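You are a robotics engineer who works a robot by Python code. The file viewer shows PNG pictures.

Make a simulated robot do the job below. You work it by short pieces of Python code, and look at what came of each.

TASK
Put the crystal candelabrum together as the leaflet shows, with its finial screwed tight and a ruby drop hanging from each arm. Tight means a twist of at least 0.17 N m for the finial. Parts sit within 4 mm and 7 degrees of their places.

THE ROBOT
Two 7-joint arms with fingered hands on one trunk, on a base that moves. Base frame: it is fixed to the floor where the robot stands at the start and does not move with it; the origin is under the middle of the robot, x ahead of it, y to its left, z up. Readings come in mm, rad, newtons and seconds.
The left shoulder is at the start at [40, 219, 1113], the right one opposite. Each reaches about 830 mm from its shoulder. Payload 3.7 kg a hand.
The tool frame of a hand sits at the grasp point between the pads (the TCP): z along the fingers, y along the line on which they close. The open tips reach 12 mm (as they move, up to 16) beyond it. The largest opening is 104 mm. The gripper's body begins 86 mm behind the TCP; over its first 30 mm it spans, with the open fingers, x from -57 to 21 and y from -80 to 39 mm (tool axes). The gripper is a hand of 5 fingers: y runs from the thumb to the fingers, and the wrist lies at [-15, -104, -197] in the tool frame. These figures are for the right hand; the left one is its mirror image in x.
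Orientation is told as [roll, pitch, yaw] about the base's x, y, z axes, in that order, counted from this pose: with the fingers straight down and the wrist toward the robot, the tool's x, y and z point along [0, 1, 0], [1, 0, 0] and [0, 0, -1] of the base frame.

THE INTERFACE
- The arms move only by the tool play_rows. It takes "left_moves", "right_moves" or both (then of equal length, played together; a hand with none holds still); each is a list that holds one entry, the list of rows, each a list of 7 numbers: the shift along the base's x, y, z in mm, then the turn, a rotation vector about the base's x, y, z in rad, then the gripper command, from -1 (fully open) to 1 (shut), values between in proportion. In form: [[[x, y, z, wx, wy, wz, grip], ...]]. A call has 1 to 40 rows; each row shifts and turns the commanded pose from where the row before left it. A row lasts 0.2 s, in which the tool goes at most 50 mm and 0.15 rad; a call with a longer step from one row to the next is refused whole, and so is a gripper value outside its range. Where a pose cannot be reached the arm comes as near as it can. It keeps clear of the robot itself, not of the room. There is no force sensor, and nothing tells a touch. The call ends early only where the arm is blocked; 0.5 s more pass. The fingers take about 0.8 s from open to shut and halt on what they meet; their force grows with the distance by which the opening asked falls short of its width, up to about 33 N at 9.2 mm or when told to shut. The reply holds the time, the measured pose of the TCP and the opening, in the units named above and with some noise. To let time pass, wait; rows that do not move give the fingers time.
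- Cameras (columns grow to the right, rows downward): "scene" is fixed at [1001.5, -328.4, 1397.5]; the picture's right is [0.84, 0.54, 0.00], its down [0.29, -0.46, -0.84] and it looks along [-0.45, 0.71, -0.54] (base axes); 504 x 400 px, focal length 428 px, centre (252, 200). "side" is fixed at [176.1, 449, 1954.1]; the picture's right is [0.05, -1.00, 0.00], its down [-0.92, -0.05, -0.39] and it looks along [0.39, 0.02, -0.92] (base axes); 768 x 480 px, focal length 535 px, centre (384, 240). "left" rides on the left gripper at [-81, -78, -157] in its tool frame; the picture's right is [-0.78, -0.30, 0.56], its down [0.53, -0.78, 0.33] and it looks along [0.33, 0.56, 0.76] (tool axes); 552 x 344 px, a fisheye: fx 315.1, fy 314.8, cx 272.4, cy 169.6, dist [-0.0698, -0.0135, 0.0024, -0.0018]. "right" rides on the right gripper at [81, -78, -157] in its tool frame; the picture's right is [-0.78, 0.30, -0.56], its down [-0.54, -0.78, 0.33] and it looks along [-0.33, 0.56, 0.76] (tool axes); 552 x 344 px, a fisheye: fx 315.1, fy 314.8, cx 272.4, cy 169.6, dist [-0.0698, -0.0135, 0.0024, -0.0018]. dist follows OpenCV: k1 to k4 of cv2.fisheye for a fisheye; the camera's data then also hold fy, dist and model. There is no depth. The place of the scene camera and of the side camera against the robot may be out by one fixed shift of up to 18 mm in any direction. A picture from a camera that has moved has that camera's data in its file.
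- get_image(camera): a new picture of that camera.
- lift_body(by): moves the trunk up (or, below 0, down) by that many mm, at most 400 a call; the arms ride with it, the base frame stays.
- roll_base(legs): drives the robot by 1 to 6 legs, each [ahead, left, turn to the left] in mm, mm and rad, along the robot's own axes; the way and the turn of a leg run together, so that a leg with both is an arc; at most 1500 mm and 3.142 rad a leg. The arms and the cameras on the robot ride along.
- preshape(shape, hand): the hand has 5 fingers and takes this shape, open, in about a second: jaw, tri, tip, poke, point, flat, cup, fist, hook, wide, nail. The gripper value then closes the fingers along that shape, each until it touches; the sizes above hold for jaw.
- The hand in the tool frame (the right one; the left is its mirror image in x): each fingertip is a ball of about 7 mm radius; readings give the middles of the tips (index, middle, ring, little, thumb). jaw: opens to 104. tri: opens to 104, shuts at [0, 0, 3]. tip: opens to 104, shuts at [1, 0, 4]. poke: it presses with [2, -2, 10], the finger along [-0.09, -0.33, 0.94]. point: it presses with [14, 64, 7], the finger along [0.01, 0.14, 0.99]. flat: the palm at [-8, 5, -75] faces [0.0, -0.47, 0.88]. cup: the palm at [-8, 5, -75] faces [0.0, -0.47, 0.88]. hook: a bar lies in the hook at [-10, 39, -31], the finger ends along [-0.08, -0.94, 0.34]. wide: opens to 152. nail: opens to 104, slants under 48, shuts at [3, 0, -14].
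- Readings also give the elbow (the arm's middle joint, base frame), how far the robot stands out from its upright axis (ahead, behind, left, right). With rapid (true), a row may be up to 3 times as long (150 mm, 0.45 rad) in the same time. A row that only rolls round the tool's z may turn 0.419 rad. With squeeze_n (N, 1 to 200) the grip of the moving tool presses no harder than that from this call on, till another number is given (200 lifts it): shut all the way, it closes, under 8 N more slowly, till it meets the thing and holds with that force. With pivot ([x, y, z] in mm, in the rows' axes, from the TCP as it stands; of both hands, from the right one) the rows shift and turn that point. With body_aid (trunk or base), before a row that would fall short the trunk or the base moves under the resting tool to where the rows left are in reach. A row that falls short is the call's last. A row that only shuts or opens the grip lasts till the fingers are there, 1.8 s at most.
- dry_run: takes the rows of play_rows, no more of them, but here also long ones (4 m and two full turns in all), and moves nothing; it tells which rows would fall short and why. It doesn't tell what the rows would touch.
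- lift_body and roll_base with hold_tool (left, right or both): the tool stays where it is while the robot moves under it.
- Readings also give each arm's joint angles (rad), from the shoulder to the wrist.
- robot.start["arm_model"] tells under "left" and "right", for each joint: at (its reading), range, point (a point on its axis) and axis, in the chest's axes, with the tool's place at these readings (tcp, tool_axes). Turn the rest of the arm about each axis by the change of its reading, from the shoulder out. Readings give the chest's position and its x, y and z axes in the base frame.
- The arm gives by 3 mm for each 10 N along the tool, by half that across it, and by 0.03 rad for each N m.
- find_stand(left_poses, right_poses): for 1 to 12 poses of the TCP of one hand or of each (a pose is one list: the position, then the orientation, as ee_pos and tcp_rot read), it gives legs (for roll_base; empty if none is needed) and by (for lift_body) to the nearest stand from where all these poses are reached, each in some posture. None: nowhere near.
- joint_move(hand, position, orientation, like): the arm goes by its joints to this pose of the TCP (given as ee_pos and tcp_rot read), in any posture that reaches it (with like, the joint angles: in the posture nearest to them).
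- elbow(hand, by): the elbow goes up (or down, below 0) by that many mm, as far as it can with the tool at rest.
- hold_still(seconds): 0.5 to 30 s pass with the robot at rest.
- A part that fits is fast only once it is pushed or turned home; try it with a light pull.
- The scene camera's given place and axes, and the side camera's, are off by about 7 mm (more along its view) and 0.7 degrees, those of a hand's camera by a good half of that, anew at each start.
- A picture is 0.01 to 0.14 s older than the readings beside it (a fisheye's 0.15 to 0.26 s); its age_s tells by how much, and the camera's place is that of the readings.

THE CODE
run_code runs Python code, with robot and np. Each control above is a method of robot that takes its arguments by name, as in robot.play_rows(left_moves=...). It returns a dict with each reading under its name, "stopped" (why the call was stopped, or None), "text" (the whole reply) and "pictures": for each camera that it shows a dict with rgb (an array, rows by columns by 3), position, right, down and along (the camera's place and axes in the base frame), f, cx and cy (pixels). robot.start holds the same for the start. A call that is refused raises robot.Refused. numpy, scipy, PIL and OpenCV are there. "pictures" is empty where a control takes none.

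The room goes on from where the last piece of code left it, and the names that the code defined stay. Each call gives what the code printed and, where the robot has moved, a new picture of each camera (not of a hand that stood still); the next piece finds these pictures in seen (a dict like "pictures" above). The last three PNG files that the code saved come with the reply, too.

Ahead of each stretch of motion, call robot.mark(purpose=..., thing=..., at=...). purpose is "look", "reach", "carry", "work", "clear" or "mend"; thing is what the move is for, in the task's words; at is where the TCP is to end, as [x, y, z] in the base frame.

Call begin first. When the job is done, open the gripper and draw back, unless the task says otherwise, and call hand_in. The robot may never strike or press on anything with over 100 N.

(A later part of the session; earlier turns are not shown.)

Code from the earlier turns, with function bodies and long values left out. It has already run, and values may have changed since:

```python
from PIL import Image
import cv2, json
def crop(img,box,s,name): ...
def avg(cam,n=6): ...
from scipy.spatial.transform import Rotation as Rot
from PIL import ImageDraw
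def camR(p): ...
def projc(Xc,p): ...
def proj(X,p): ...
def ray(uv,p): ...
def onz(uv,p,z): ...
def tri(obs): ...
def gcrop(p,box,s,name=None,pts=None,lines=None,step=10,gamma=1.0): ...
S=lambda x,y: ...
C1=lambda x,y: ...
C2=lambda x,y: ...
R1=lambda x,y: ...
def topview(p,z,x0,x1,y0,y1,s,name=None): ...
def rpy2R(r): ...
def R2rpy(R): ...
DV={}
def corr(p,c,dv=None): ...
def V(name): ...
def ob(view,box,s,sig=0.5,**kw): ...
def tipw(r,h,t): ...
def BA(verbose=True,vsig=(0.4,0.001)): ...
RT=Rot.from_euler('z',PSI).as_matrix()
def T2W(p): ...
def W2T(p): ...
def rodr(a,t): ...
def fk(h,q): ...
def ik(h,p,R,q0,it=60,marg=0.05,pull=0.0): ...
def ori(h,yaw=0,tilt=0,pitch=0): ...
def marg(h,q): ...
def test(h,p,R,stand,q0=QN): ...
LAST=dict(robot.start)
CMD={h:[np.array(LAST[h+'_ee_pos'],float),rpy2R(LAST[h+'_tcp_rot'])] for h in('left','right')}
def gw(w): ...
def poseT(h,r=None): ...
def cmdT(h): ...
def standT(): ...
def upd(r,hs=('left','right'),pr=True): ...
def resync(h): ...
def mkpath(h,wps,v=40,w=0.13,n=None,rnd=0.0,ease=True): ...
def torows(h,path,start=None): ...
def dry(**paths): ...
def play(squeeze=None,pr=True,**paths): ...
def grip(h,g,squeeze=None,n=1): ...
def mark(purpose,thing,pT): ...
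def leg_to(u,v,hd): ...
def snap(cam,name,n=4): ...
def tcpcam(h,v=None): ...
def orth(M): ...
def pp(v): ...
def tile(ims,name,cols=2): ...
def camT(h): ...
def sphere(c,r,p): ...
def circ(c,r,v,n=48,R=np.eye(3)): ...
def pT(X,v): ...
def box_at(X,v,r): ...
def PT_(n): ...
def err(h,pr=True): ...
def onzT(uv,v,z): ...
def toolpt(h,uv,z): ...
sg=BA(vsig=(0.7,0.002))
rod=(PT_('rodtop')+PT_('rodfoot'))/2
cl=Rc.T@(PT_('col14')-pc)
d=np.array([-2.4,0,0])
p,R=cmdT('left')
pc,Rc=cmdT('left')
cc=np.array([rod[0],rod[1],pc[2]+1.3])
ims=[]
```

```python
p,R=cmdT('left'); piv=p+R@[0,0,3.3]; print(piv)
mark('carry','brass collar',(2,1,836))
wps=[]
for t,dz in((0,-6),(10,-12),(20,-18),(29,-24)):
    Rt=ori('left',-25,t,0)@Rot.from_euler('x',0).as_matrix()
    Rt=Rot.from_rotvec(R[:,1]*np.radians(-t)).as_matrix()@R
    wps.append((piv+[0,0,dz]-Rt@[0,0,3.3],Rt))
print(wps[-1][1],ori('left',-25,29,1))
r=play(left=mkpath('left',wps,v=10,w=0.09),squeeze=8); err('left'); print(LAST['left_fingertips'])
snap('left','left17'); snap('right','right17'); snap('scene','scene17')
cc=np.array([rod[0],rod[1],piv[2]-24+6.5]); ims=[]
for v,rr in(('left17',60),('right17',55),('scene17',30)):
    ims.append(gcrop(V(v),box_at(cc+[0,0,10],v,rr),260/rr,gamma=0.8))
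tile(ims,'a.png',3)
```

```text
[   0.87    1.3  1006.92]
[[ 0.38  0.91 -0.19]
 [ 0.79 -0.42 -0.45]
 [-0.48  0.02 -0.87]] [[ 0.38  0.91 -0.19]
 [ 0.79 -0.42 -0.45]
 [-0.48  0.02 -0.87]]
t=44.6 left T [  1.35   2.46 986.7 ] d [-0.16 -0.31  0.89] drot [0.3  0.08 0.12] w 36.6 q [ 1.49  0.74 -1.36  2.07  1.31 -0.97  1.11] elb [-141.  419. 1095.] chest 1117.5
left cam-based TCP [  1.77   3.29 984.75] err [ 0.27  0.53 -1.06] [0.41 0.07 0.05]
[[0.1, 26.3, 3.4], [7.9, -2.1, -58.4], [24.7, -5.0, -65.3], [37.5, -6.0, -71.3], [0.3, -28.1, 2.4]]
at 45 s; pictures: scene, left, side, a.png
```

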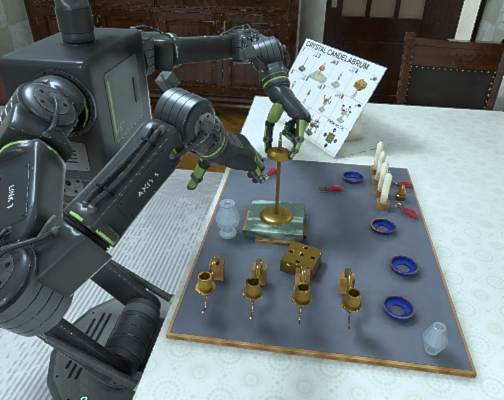

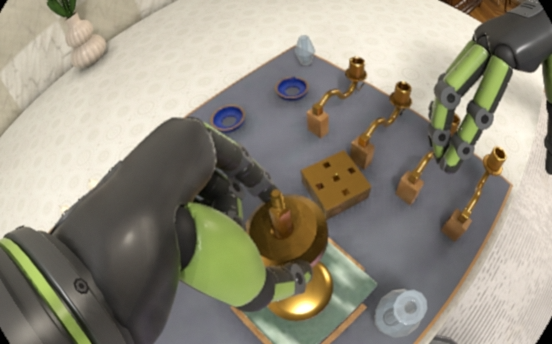

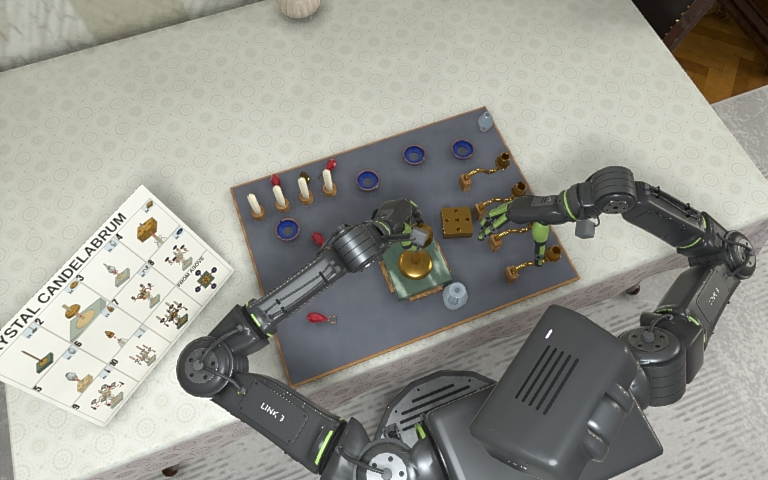

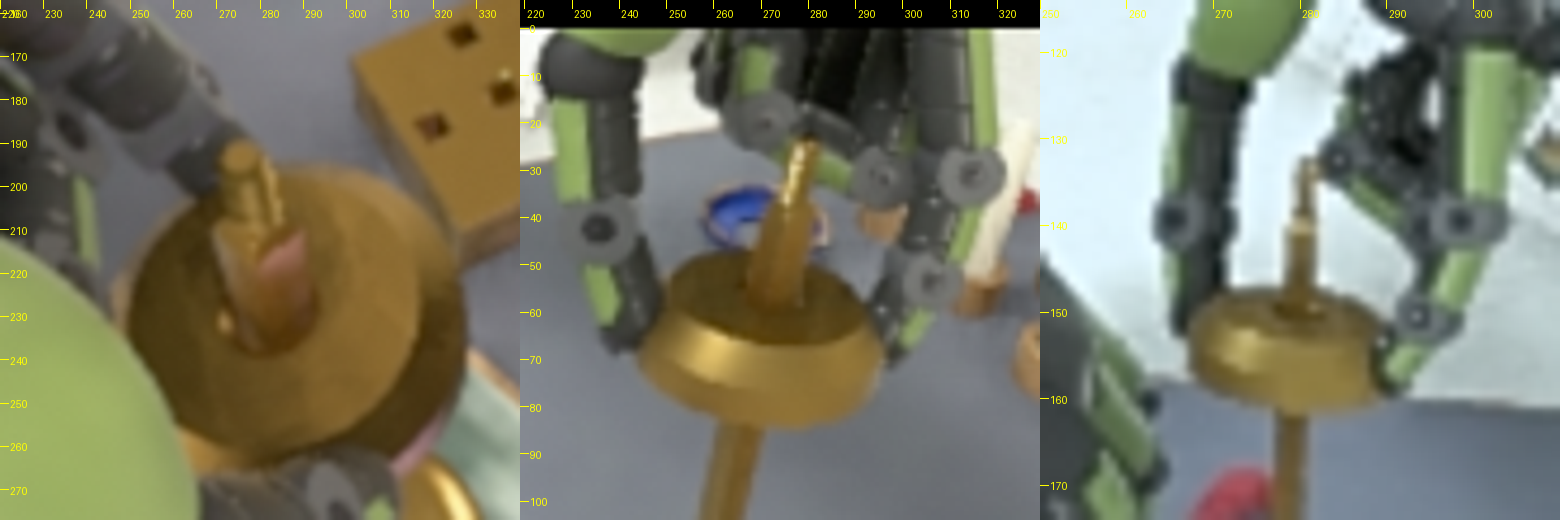

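```python
p,R=cmdT('left'); piv=p+R@[0,0,3.3]
Rt=Rot.from_rotvec(R[:,1]*np.radians(3)).as_matrix()@R
o=Rt@[0,0,3.3]
pa=mkpath('left',[(piv+[0,0,-8]-o,Rt),(np.array([piv[0],piv[1],905])-o,Rt)],v=14)
r=play(left=pa,squeeze=8); err('left')
snap('left','left18'); snap('right','right18'); snap('scene','scene18')
cc=np.array([rod[0],rod[1],905]); ims=[]
for v,rr in(('left18',90),('right18',70),('scene18',45)):
    ims.append(gcrop(V(v),box_at(cc+[0,0,40],v,rr),260/rr,gamma=0.8))
tile(ims,'a.png',3)
```

```text
t=46.7 left T [  1.01   3.17 907.7 ] d [-0.43  0.54 -0.27] drot [ 0.13 -0.1   0.  ] w 2.8 q [ 1.36  0.73 -1.46  2.08  1.08 -0.89  1.15] elb [-143.  418. 1062.] chest 1116.7
left cam-based TCP [  0.91   3.27 907.3 ] err [-0.53  0.64 -0.66] [ 0.07 -0.12 -0.06]
at 47 s; pictures: scene, left, side, a.png
```

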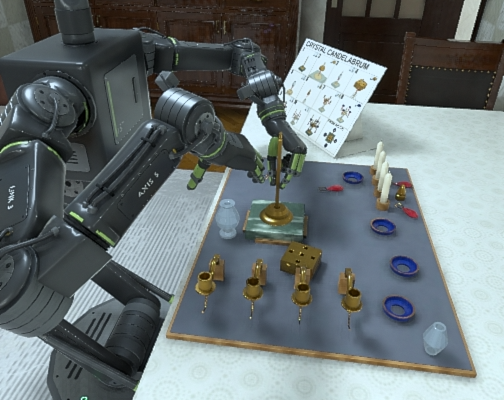

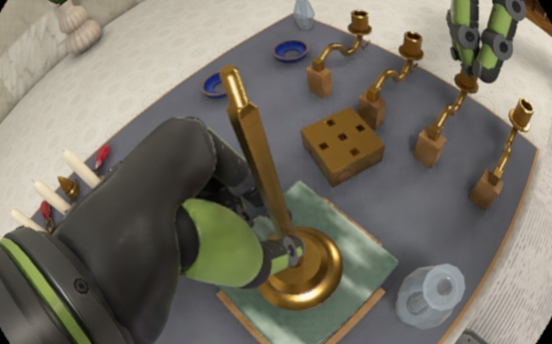

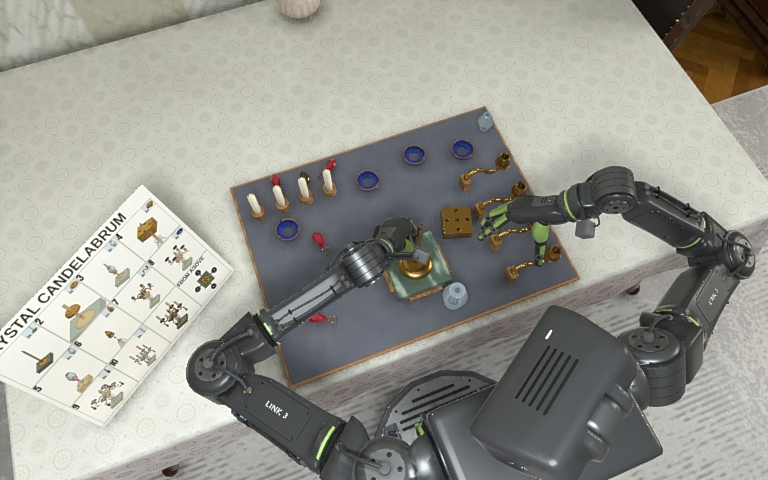

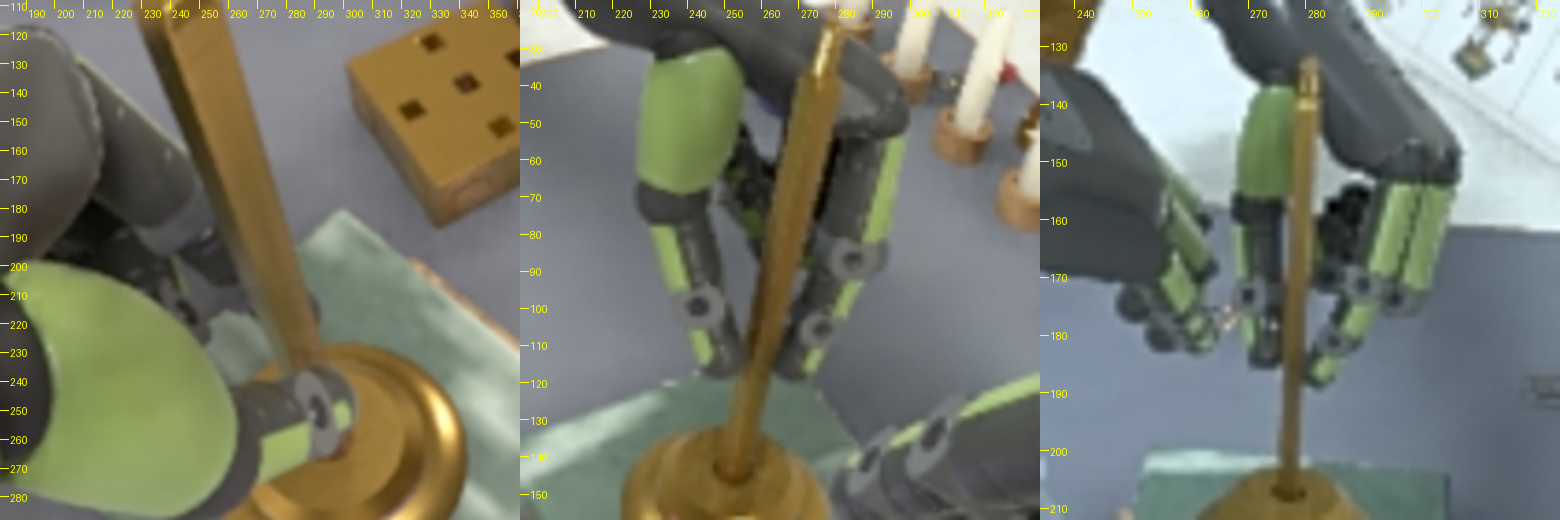

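```python
p,R=cmdT('left')
Rw=ori('left',-55,25,20); pw=np.array([-105,175,990.])
mark('clear','brass collar',pw)
pa=[(p,R,gw(30)),(p,R,gw(45))]+mkpath('left',[(p,R,gw(45)),(p+[18,45,8],R,gw(50)),(p+[-10,130,55],ori('left',-40,25,10),gw(50)),(pw,Rw,gw(50))],v=32,rnd=0.8)
print(len(pa),dry(left=pa))
r=play(left=pa,squeeze=20)
mark('reach','crystal baluster',(-104,-49,836))
r=robot.preshape(shape='tri',hand='right'); upd(r); print(LAST['right_fingertips'])
snap('left','left19'); snap('right','right19'); snap('scene','scene19',8)
b=PT_('vasetop'); ZM=788.8
def prof(c,pr,v,R=np.eye(3)): return [circ(np.array(c)+R@[0,0,z],r_,v,R=R) for r_,z in pr]
BAL=[(18.5,0),(18.5,6),(28,42),(18.5,84),(7,84)]
ims=[]
for v,rr in(('left18',50),('right19',45),('scene19',28),('right1',32)):
    ims.append(gcrop(V(v),box_at(b-[0,0,42],v,rr),360/rr,lines=prof([b[0],b[1],ZM],BAL,v),gamma=0.9))
tile(ims,'a.png',2)
```

```text
13 every row is in reach
left fingertips at the last pose, as now bent (base frame): [[460.0, 514.0, 990.0], [452.0, 554.0, 1026.0], [458.0, 573.0, 1026.0], [463.0, 585.0, 1026.0], [442.0, 526.0, 984.0]]
t=51.8 left T [-105.19  174.31  991.2 ] d [-0.19 -0.69  1.2 ] drot [-0.06 -0.    0.36] w 48.6 q [ 1.21  1.51 -1.19  2.23  2.37 -0.8  -0.5 ] elb [-351.  535. 1101.] chest 1116.2
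t=52.7 left T [-105.24  174.44  991.2 ] d [-0.24 -0.56  1.2 ] drot [0.03 0.06 0.25] w 48.6 q [ 1.21  1.51 -1.19  2.23  2.37 -0.8  -0.5 ] elb [-351.  535. 1101.] chest 1116.2
t=52.7 right T [ -95.9  -148.45 1006.8 ] d [-0.25 -1.75  7.1 ] drot [0. 0. 0.] w 102.2 q [ 0.85  1.1  -0.46  2.29  1.75 -1.35  0.5 ] elb [-258. -495. 1019.] chest 1116.2
[[7.8, 58.2, 2.4], [-9.2, 58.1, 3.6], [-25.3, -7.3, -52.0], [-36.2, -8.9, -56.0], [-0.5, -58.5, 2.1]]
at 53 s; pictures: scene, right, left, side, a.png
```

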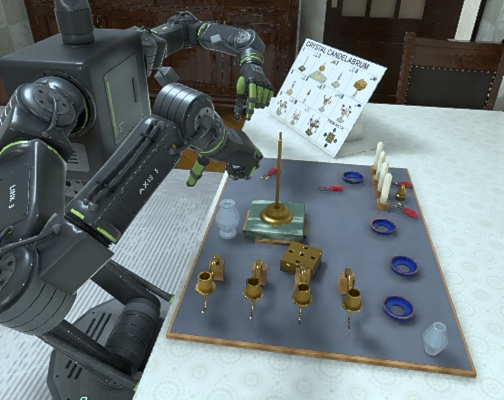

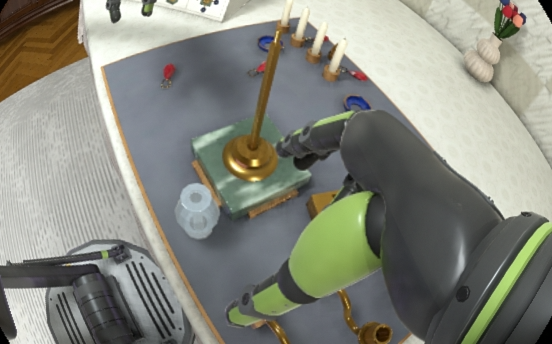

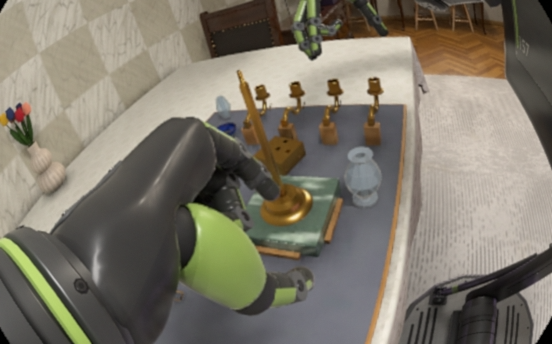

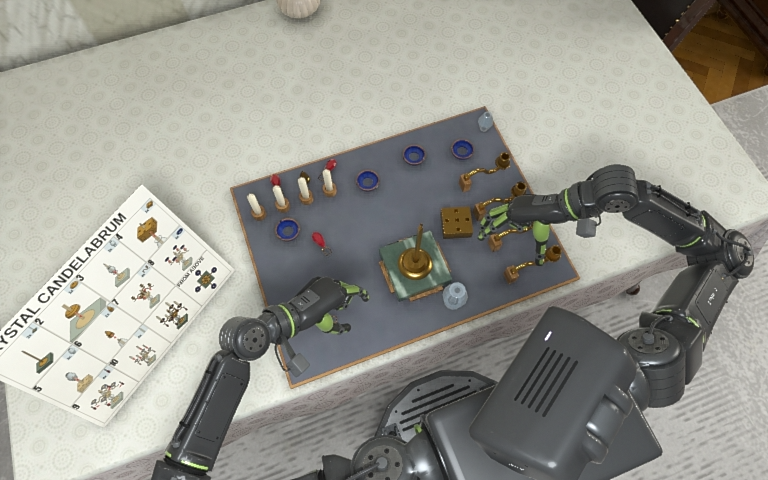

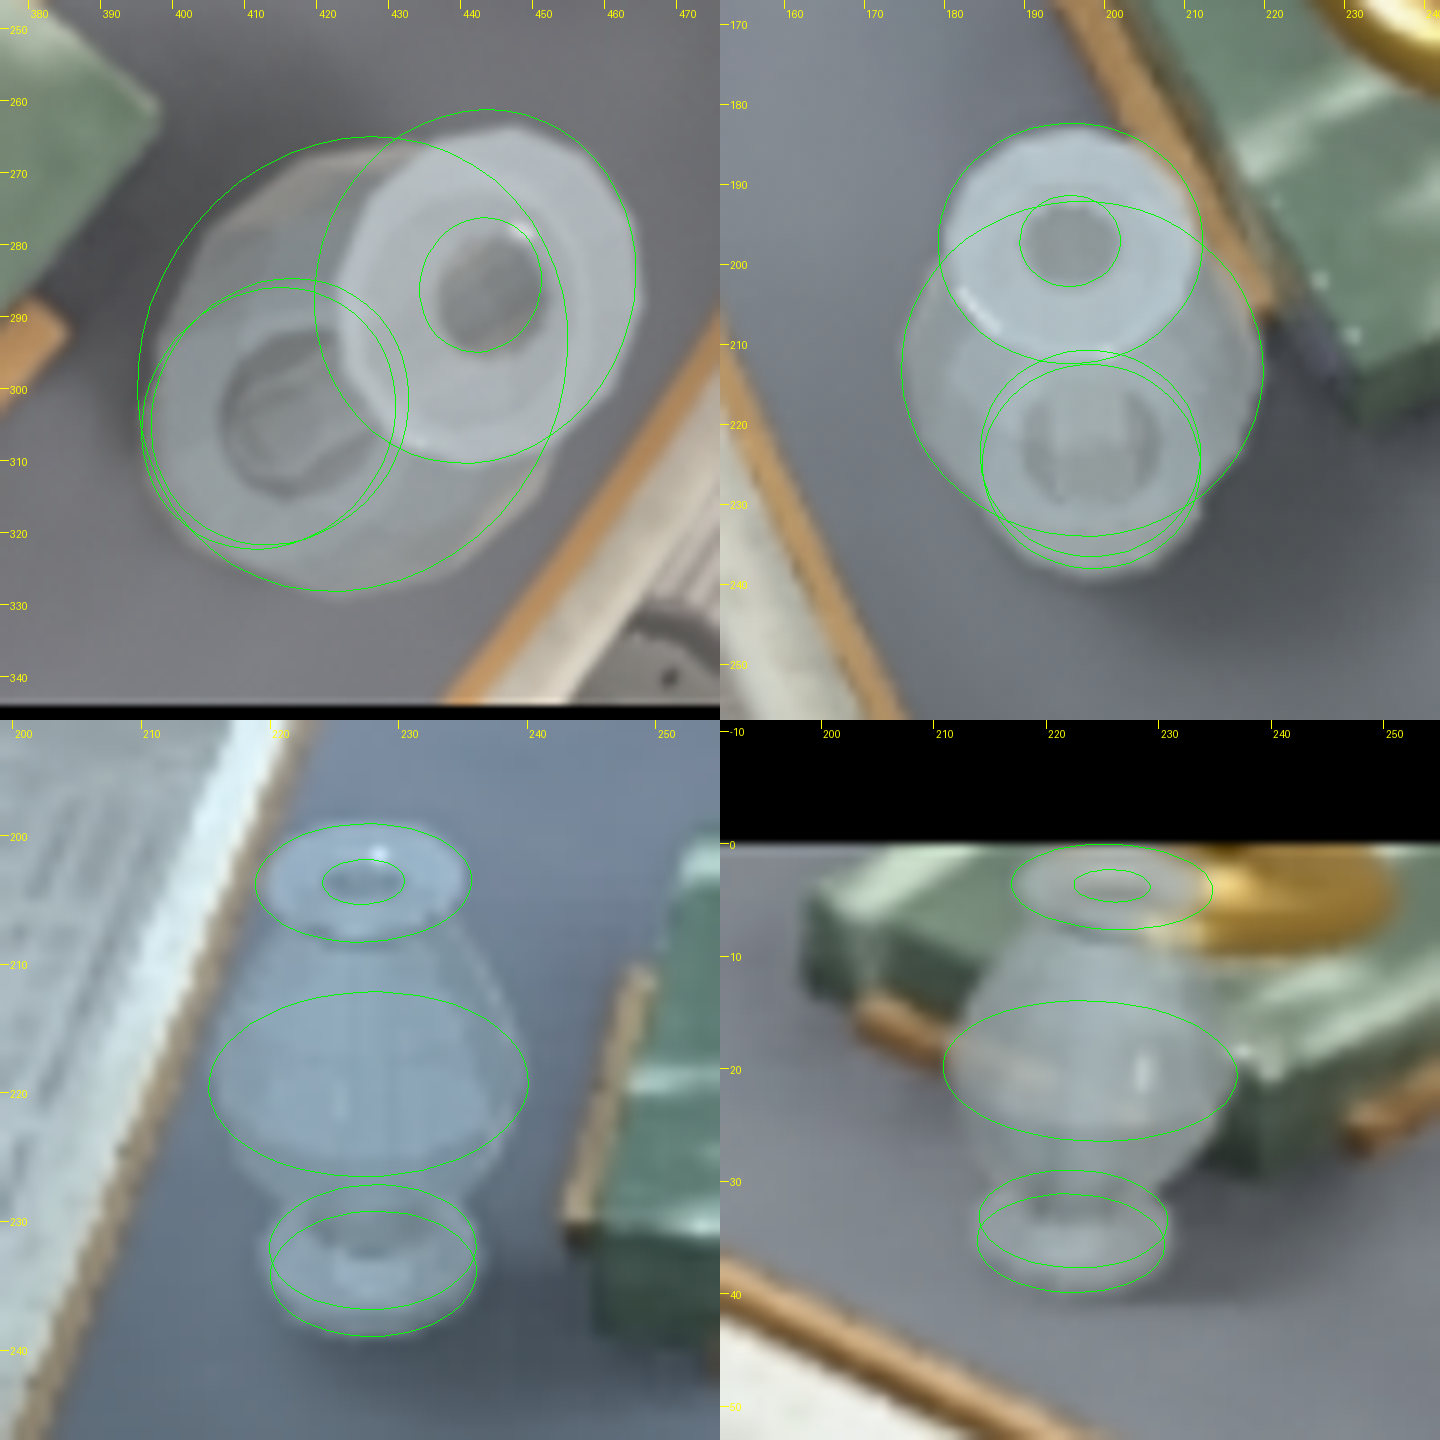

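```python
def shut(h,sq,maxn=4,tol=0.7):
    w0=None; ws=[]
    for i in range(maxn):
        p,R=cmdT(h); play(squeeze=sq,pr=False,**{h:[(p,R,1)]*(2 if i==0 else 1)}); w=LAST[h+'_grip_width']; ws.append(w)
        if w0 is not None and abs(w-w0)<tol: break
        w0=w
    print('widths',ws,LAST[h+'_fingertips']); upd(LAST,(h,))
Rg=ori('right',50,25,0); tb=np.array([b[0],b[1],833.])-Rg@[-0.3,0,3]
mark('reach','crystal baluster',tb)
pa=mkpath('right',[(tb-Rg[:,2]*55+[0,0,20],Rg,gw(80)),(tb,Rg,gw(78))],v=26,rnd=0.8)
print(dry(right=pa))
r=play(right=pa,squeeze=20); err('right')
snap('right','right20')
shut('right',20)
snap('left','left21'); snap('right','right21'); snap('scene','scene21')
ims=[]
for v,rr in(('right20',75),('right21',75),('left21',45),('scene21',35)):
    ims.append(gcrop(V(v),box_at(b-[0,0,35],v,rr),330/rr,lines=prof([b[0],b[1],ZM],[(19.5,0),(28,42),(18,84),(6.5,84)],v),gamma=0.9))
tile(ims,'a.png',2)
```

```text
every row is in reach
right fingertips at the last pose, as now bent (base frame): [[553.0, 376.0, 843.0], [567.0, 373.0, 835.0], [587.0, 300.0, 879.0], [598.0, 294.0, 878.0], [529.0, 261.0, 841.0]]
t=55.7 right T [-102.87  -51.01  841.2 ] d [ 0.72 -1.27  5.35] drot [ 0.23  0.01 -0.12] w 77.8 q [ 0.6   0.8  -0.81  2.22  1.26 -1.15  0.35] elb [-247. -434.  923.] chest 1116.2
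right cam-based TCP [-103.02  -50.84  842.53] err [ 0.57 -1.1   6.69] [ 0.22 -0.02 -0.05]
widths [42.1, 41.9] [[9.3, 28.8, 4.3], [-9.2, 29.4, 4.9], [-24.9, -5.6, -64.7], [-37.4, -5.9, -70.0], [0.9, -29.6, 2.9]]
t=58.2 right T [-102.79  -50.82  843.3 ] d [ 0.8  -1.08  7.45] drot [ 0.14  0.08 -0.  ] w 41.9 q [ 0.6   0.8  -0.81  2.22  1.26 -1.16  0.35] elb [-240. -433.  925.] chest 1116.1
at 58 s; pictures: scene, right, side, a.png
```

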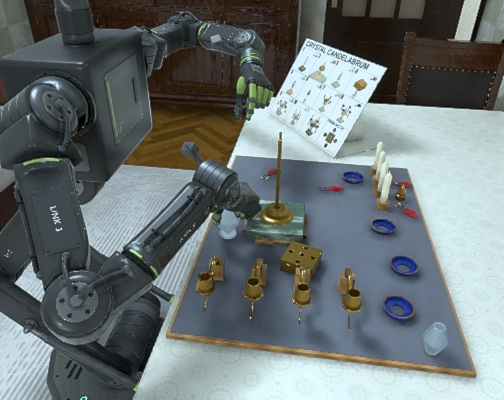

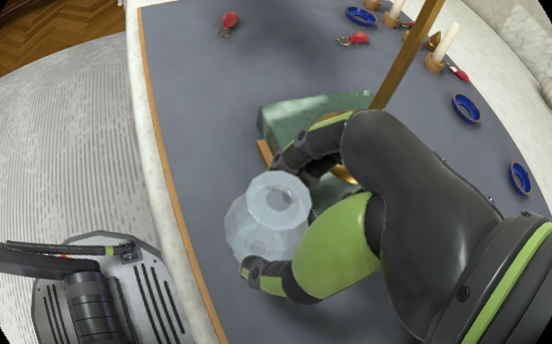

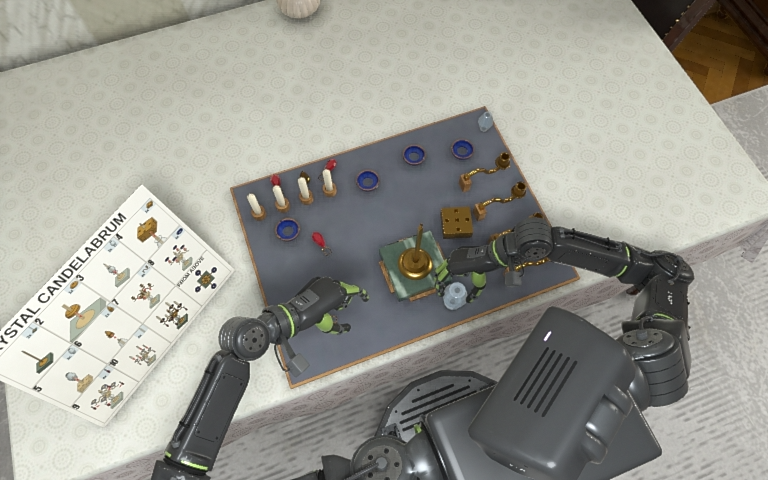

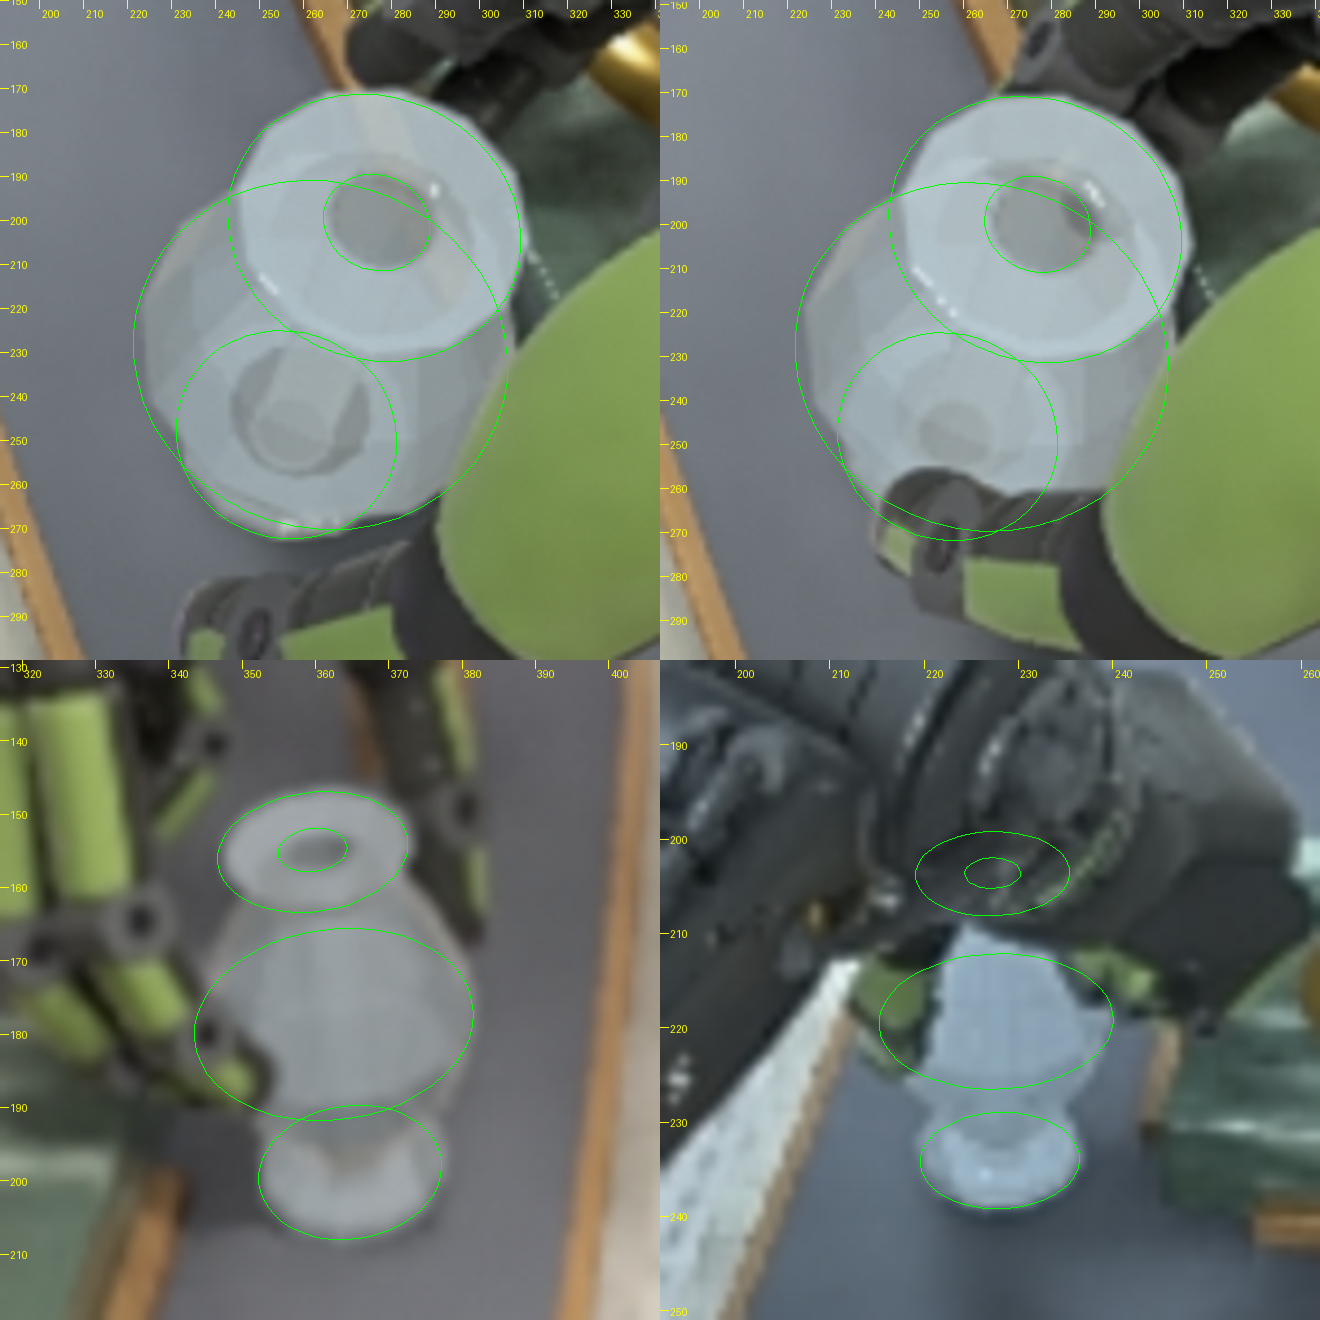

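```python
CMD['right'][0]=CMD['right'][0]+RT@np.array([0.6,-1.1,6.3])
p,R=cmdT('right'); boff=np.array([b[0]+0.3,b[1]-0.3,ZM])-p; print('bottom rel TCP',boff)
tp=np.array([rod[0],rod[1],1034.5])-boff
mark('carry','crystal baluster',tp)
r=play(right=mkpath('right',[(p+[0,0,20],R)],v=10),squeeze=20)
if LAST['right_grip_width']>38:
    pa=mkpath('right',[(p+[0,-5,200],R),(tp+[-55,-30,14],R),(tp+[0,0,8],R),(tp,R)],v=32,rnd=1.0)
    print(dry(right=pa))
    r=play(right=pa); err('right')
    snap('left','left22'); snap('right','right22'); snap('scene','scene22')
    bb=cmdT('right')[0]+boff; ims=[]
    for v,rr in(('right22',75),('left22',60),('scene22',35)):
        ims.append(gcrop(V(v),box_at(bb+[0,0,30],v,rr),330/rr,lines=prof(bb,[(19.5,0),(6.5,0),(28,42),(18,84),(6.5,84)],v)+[pT([[rod[0],rod[1],z] for z in(1028,1000,970)],v)],gamma=0.9))
    tile(ims,'a.png',2)
```

```text
bottom rel TCP [ -1.06   1.44 -53.35]
t=59.3 right T [-106.52  -51.53  862.4 ] d [-3.53 -0.69  0.25] drot [ 0.16 -0.08 -0.  ] w 41.8 q [ 0.64  0.81 -0.79  2.25  1.29 -1.19  0.39] elb [-237. -435.  930.] chest 1116.1
every row is in reach
right fingertips at the last pose, as now bent (base frame): [[619.0, 439.0, 1088.0], [635.0, 436.0, 1081.0], [668.0, 391.0, 1136.0], [680.0, 386.0, 1136.0], [612.0, 380.0, 1085.0]]
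t=63.2 right T [   2.81    0.36 1087.5 ] d [-0.6   0.52 -0.35] drot [ 0.23  0.01 -0.12] w 41.7 q [ 1.35  0.43 -0.75  1.73  1.59 -1.56  0.5 ] elb [ -98. -336. 1059.] chest 1116.0
right cam-based TCP [   2.01    0.02 1088.51] err [-1.39  0.18  0.67] [ 0.2   0.08 -0.12]
at 63 s; pictures: scene, right, left, side, a.png
```

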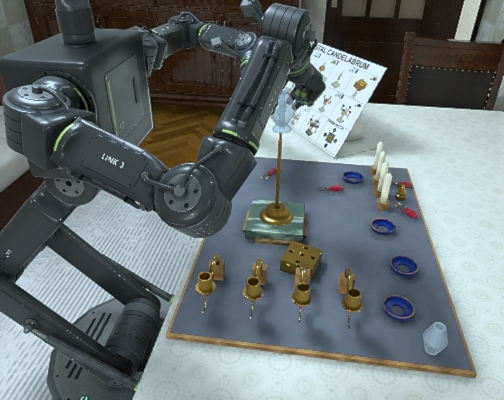

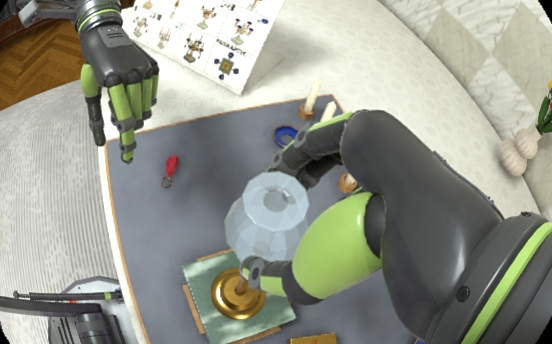

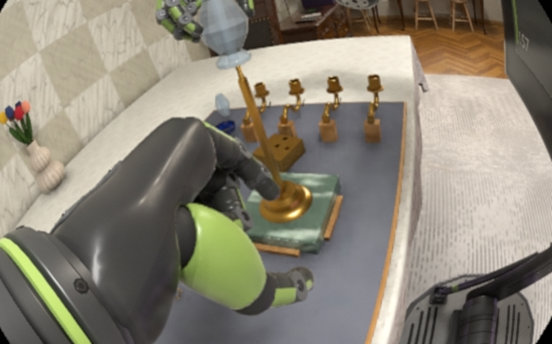

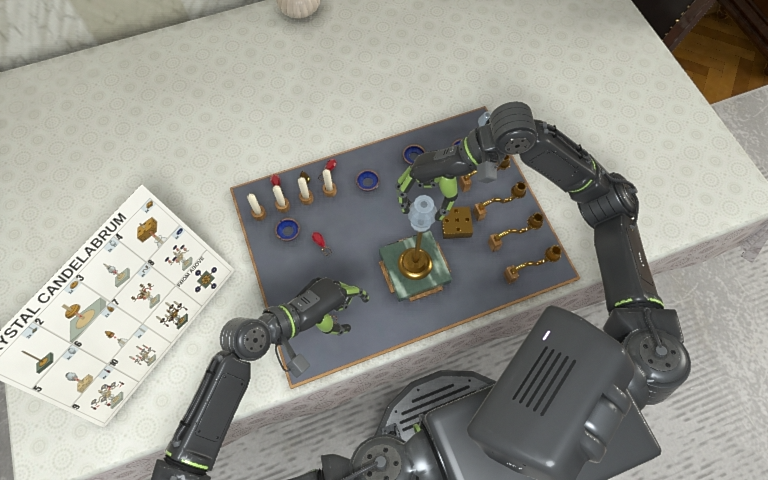

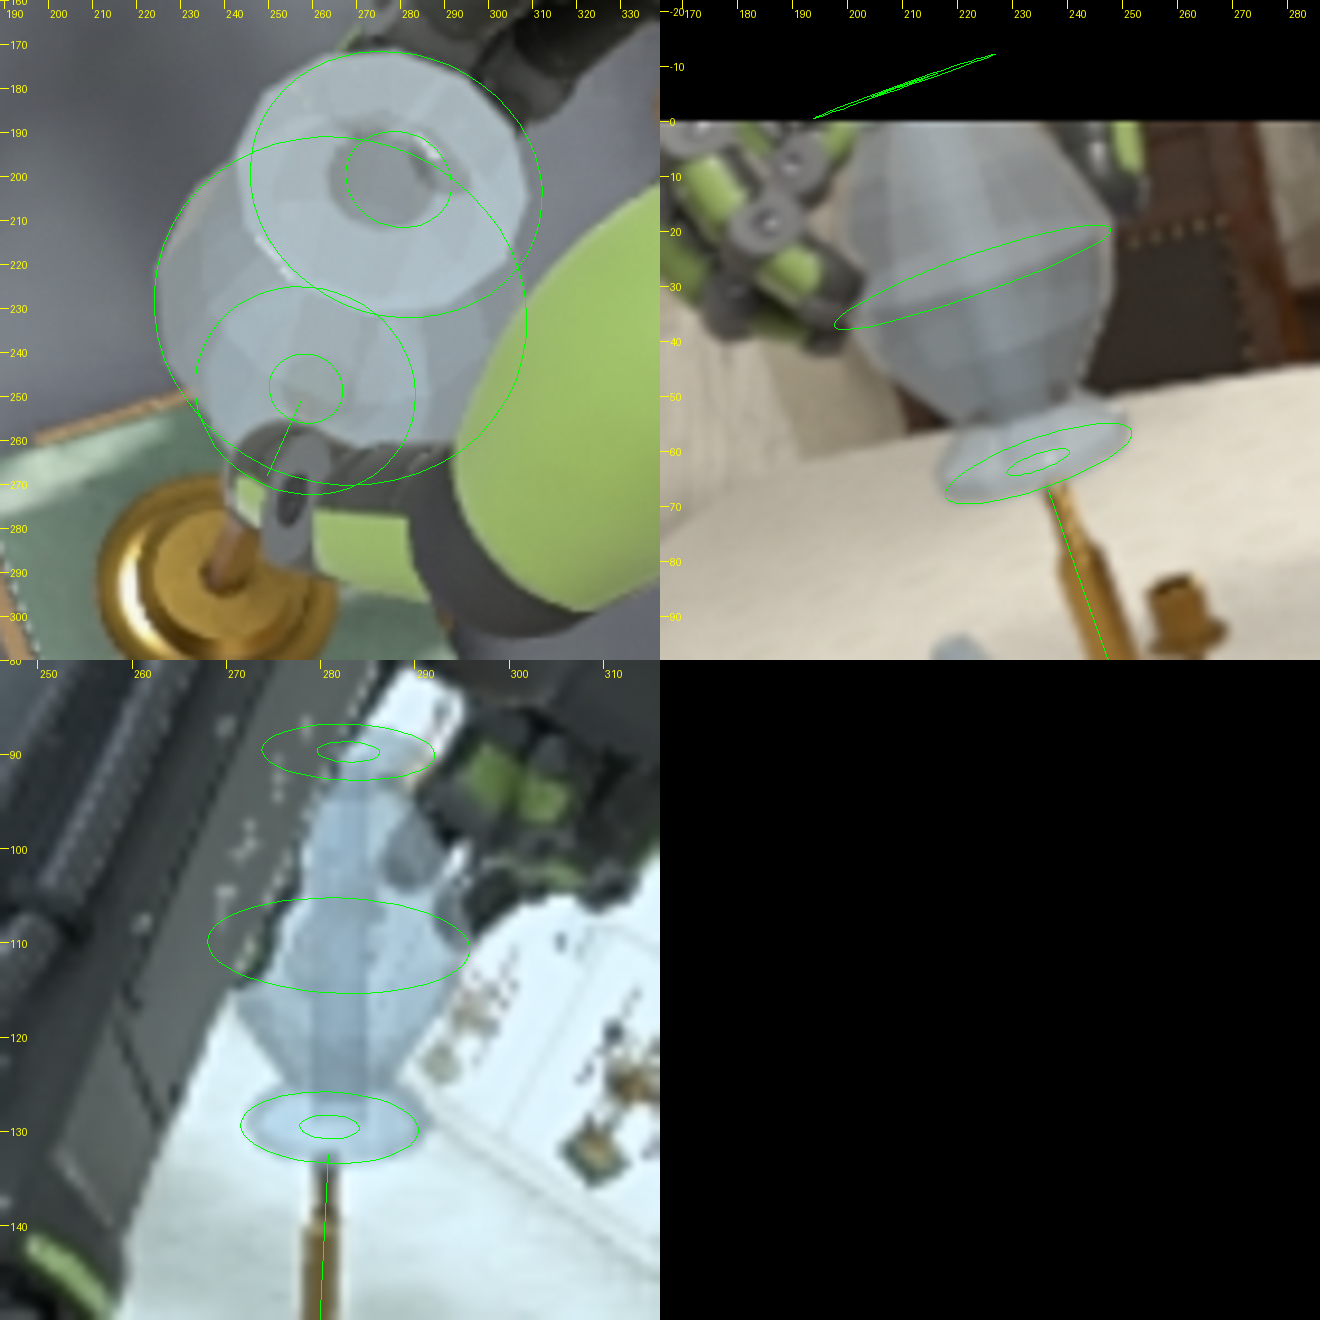

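```python
def sideview(v,c,w,z0,z1,s,gamma=0.9,grid=10,az=None,stretch=1.0,con=False):
    "picture resampled onto the upright plane through c, facing the camera. horizontal unit vector returned"
    p=V(v); d=np.array(c[:2],float)-W2T(p['position'])[:2]; d/=np.linalg.norm(d)
    if az is not None: d=np.array([np.cos(np.radians(az)),np.sin(np.radians(az))])
    e=np.array([d[1],-d[0],0]); sx=s*stretch
    a=(np.arange(int(2*w*sx))+0.5)/sx-w; z=z1-(np.arange(int((z1-z0)*s))+0.5)/s
    Aa,Z=np.meshgrid(a,z); X=np.stack([c[0]+Aa*e[0],c[1]+Aa*e[1],Z],-1).reshape(-1,3); uv=(proj(T2W(X),p)-0.5).astype(np.float32)
    o=cv2.remap(np.asarray(p['rgb'],np.float32),uv[:,0].reshape(Z.shape),uv[:,1].reshape(Z.shape),cv2.INTER_CUBIC)
    o=np.clip(o,0,255)
    if con: lo,hi=np.percentile(o,[2,98]); o=np.clip((o-lo)/(hi-lo),0,1)*255
    im=Image.fromarray((255*(o/255)**gamma).astype(np.uint8)); dr=ImageDraw.Draw(im)
    for zz in range(int(-(-z0//grid)*grid),int(z1),grid): dr.line([(0,(z1-zz)*s),(8,(z1-zz)*s)],fill=(255,255,0)); dr.text((10,(z1-zz)*s-5),str(zz),fill=(255,0,0))
    for aa in range(int(-(w//grid)*grid),int(w)+1,grid):
        for y in range(0,im.height,12): dr.line([((aa+w)*sx,y),((aa+w)*sx,y+(5 if aa==0 else 1))],fill=(255,0,255) if aa==0 else (0,255,0))
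        dr.text(((aa+w)*sx+2,2),str(aa),fill=(255,0,0))
    dr.text((30,im.height-14),f'{v} e=({e[0]:.2f},{e[1]:.2f}) el={np.degrees(np.arctan2(p["position"][2]-(z0+z1)/2,np.linalg.norm(np.array(c[:2])-W2T(p["position"])[:2]))):.0f}',fill=(255,0,0))
    return im
tile([sideview(v,rod,35,985,1125,8,con=True,gamma=1.2) for v in('left22','scene22')],'a.png')
```

```text
at 63 s; pictures: a.png
```

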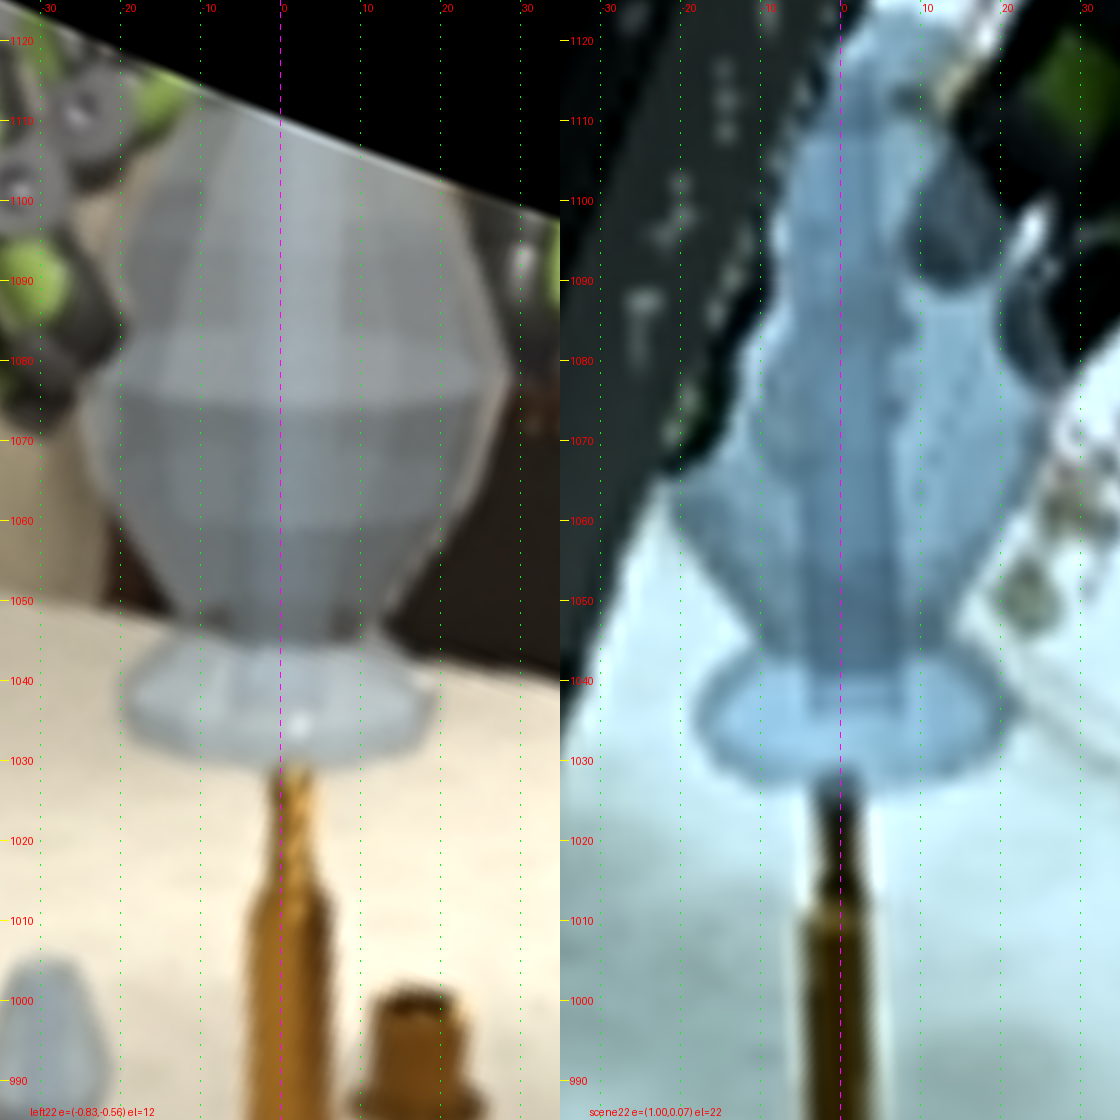

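```python
def about(h,piv,shift,rv_deg=(0,0,0)):
    p,R=cmdT(h); D=Rot.from_rotvec(np.radians(rv_deg)).as_matrix(); piv=np.array(piv,float)
    return piv+np.array(shift,float)+D@(p-piv),D@R
p1,R1_=about('right',[4.4,0.8,1035],[-2.1,0.5,0],(-0.5,1.0,0))
r=play(right=[(p1+[0,0,-z],R1_,1) for z in(2,7,13,16)]); err('right')
snap('left','left23'); snap('right','right23'); snap('scene','scene23')
tile([sideview(v,rod,35,975,1110,8,con=True,gamma=1.2) for v in('left23','scene23')],'a.png')
```

```text
t=64.4 right T [   0.59    1.05 1071.7 ] d [-1.63  0.25 -0.16] drot [-0.1   0.15 -0.01] w 41.7 q [ 1.32  0.43 -0.76  1.74  1.58 -1.55  0.5 ] elb [ -96. -335. 1051.] chest 1116.0
right cam-based TCP [   1.2     1.88 1072.99] err [-1.02  1.07  1.13] [-0.04  0.06  0.12]
at 64 s; pictures: scene, right, side, a.png
```

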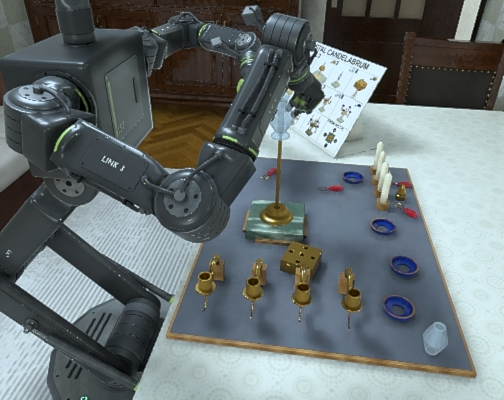

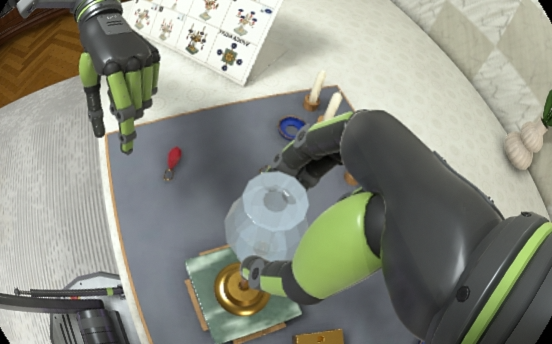

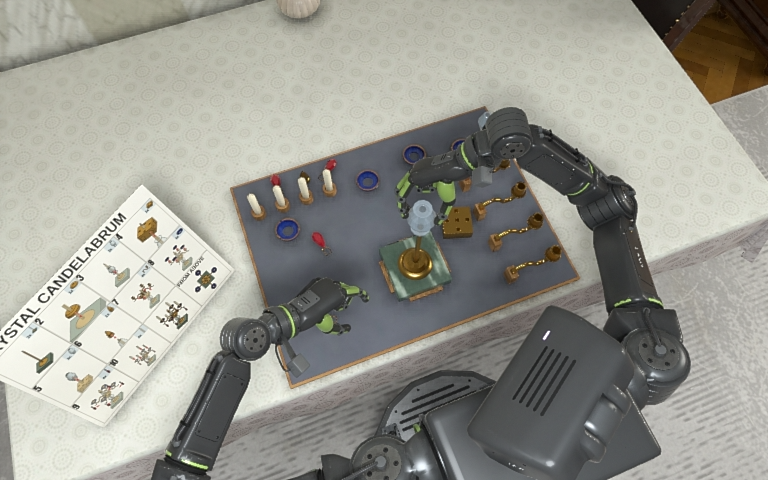

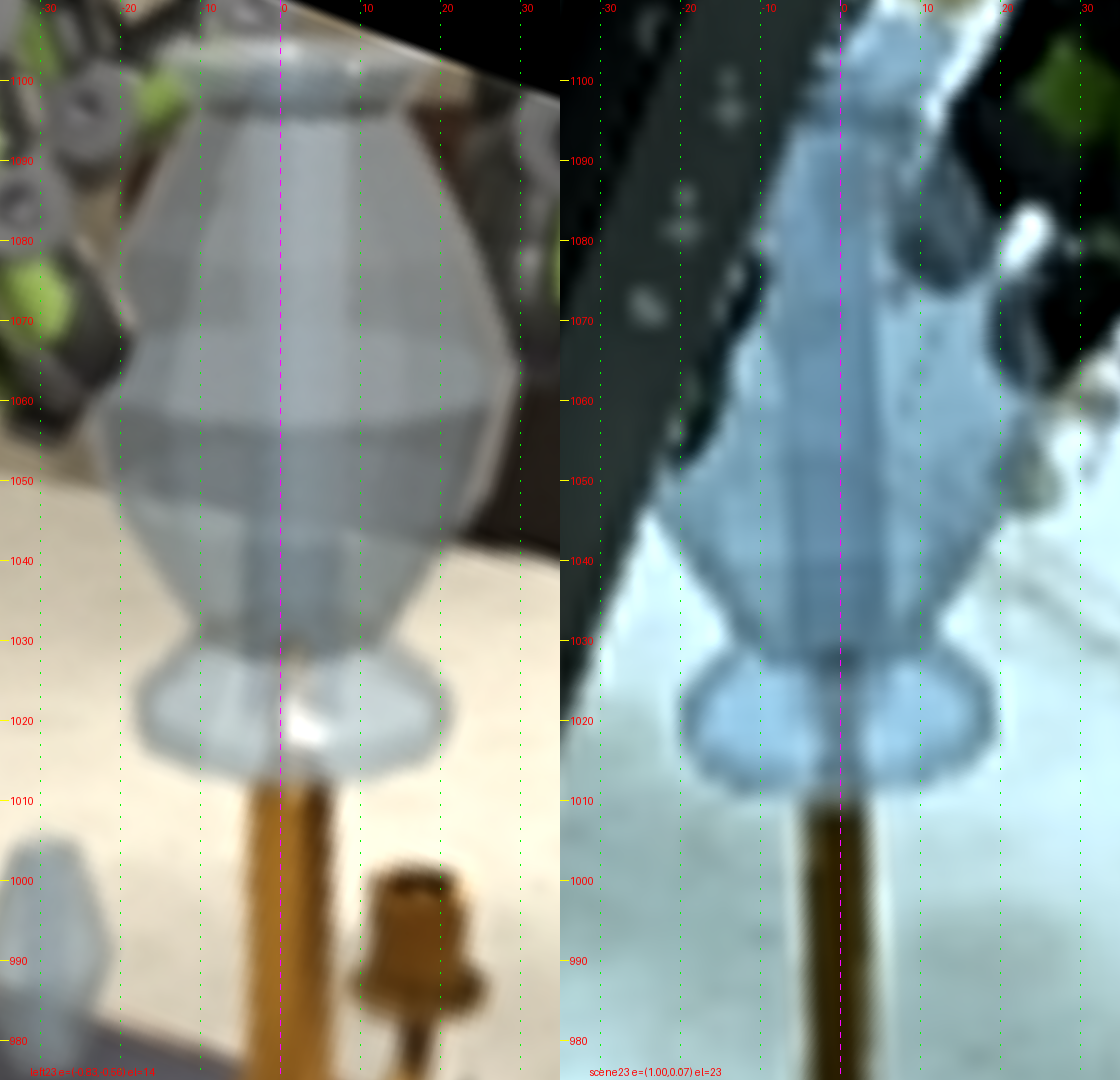

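```python
p,R=cmdT('right')
mark('carry','crystal baluster',p-[0,0,177])
r=play(right=[(p+[0,0,-z],R,1) for z in(3,6,10,16,24,34,42)]); e=err('right')
snap('right','right24',2)
d1=np.abs(V('right24')['rgb'][175:230,245:305]-V('right23')['rgb'][175:230,245:305]).mean(); print('change of the top in the hand picture',d1)
if LAST['right_grip_width']>38 and e[2]<3.5 and d1<6:
    r=play(right=mkpath('right',[(p-[0,0,172],R)],v=16)); err('right')
snap('left','left25'); snap('right','right25'); snap('scene','scene25')
z=cmdT('right')[0][2]
tile([sideview(v,rod,45,z-80,z+60,6,con=True,gamma=1.0) for v in('left25','scene25')],'a.png')
```

```text
t=66.2 right T [   2.56    1.03 1031.7 ] d [0.34 0.22 1.84] drot [ 0.07  0.09 -0.01] w 41.8 q [ 1.22  0.46 -0.79  1.79  1.53 -1.49  0.47] elb [-106. -344. 1025.] chest 1116.0
right cam-based TCP [   1.97    0.67 1031.08] err [-0.25 -0.13  1.22] [ 0.01  0.02 -0.09]
change of the top in the hand picture 7.5527020202020205
at 66 s; pictures: scene, right, side, a.png
```

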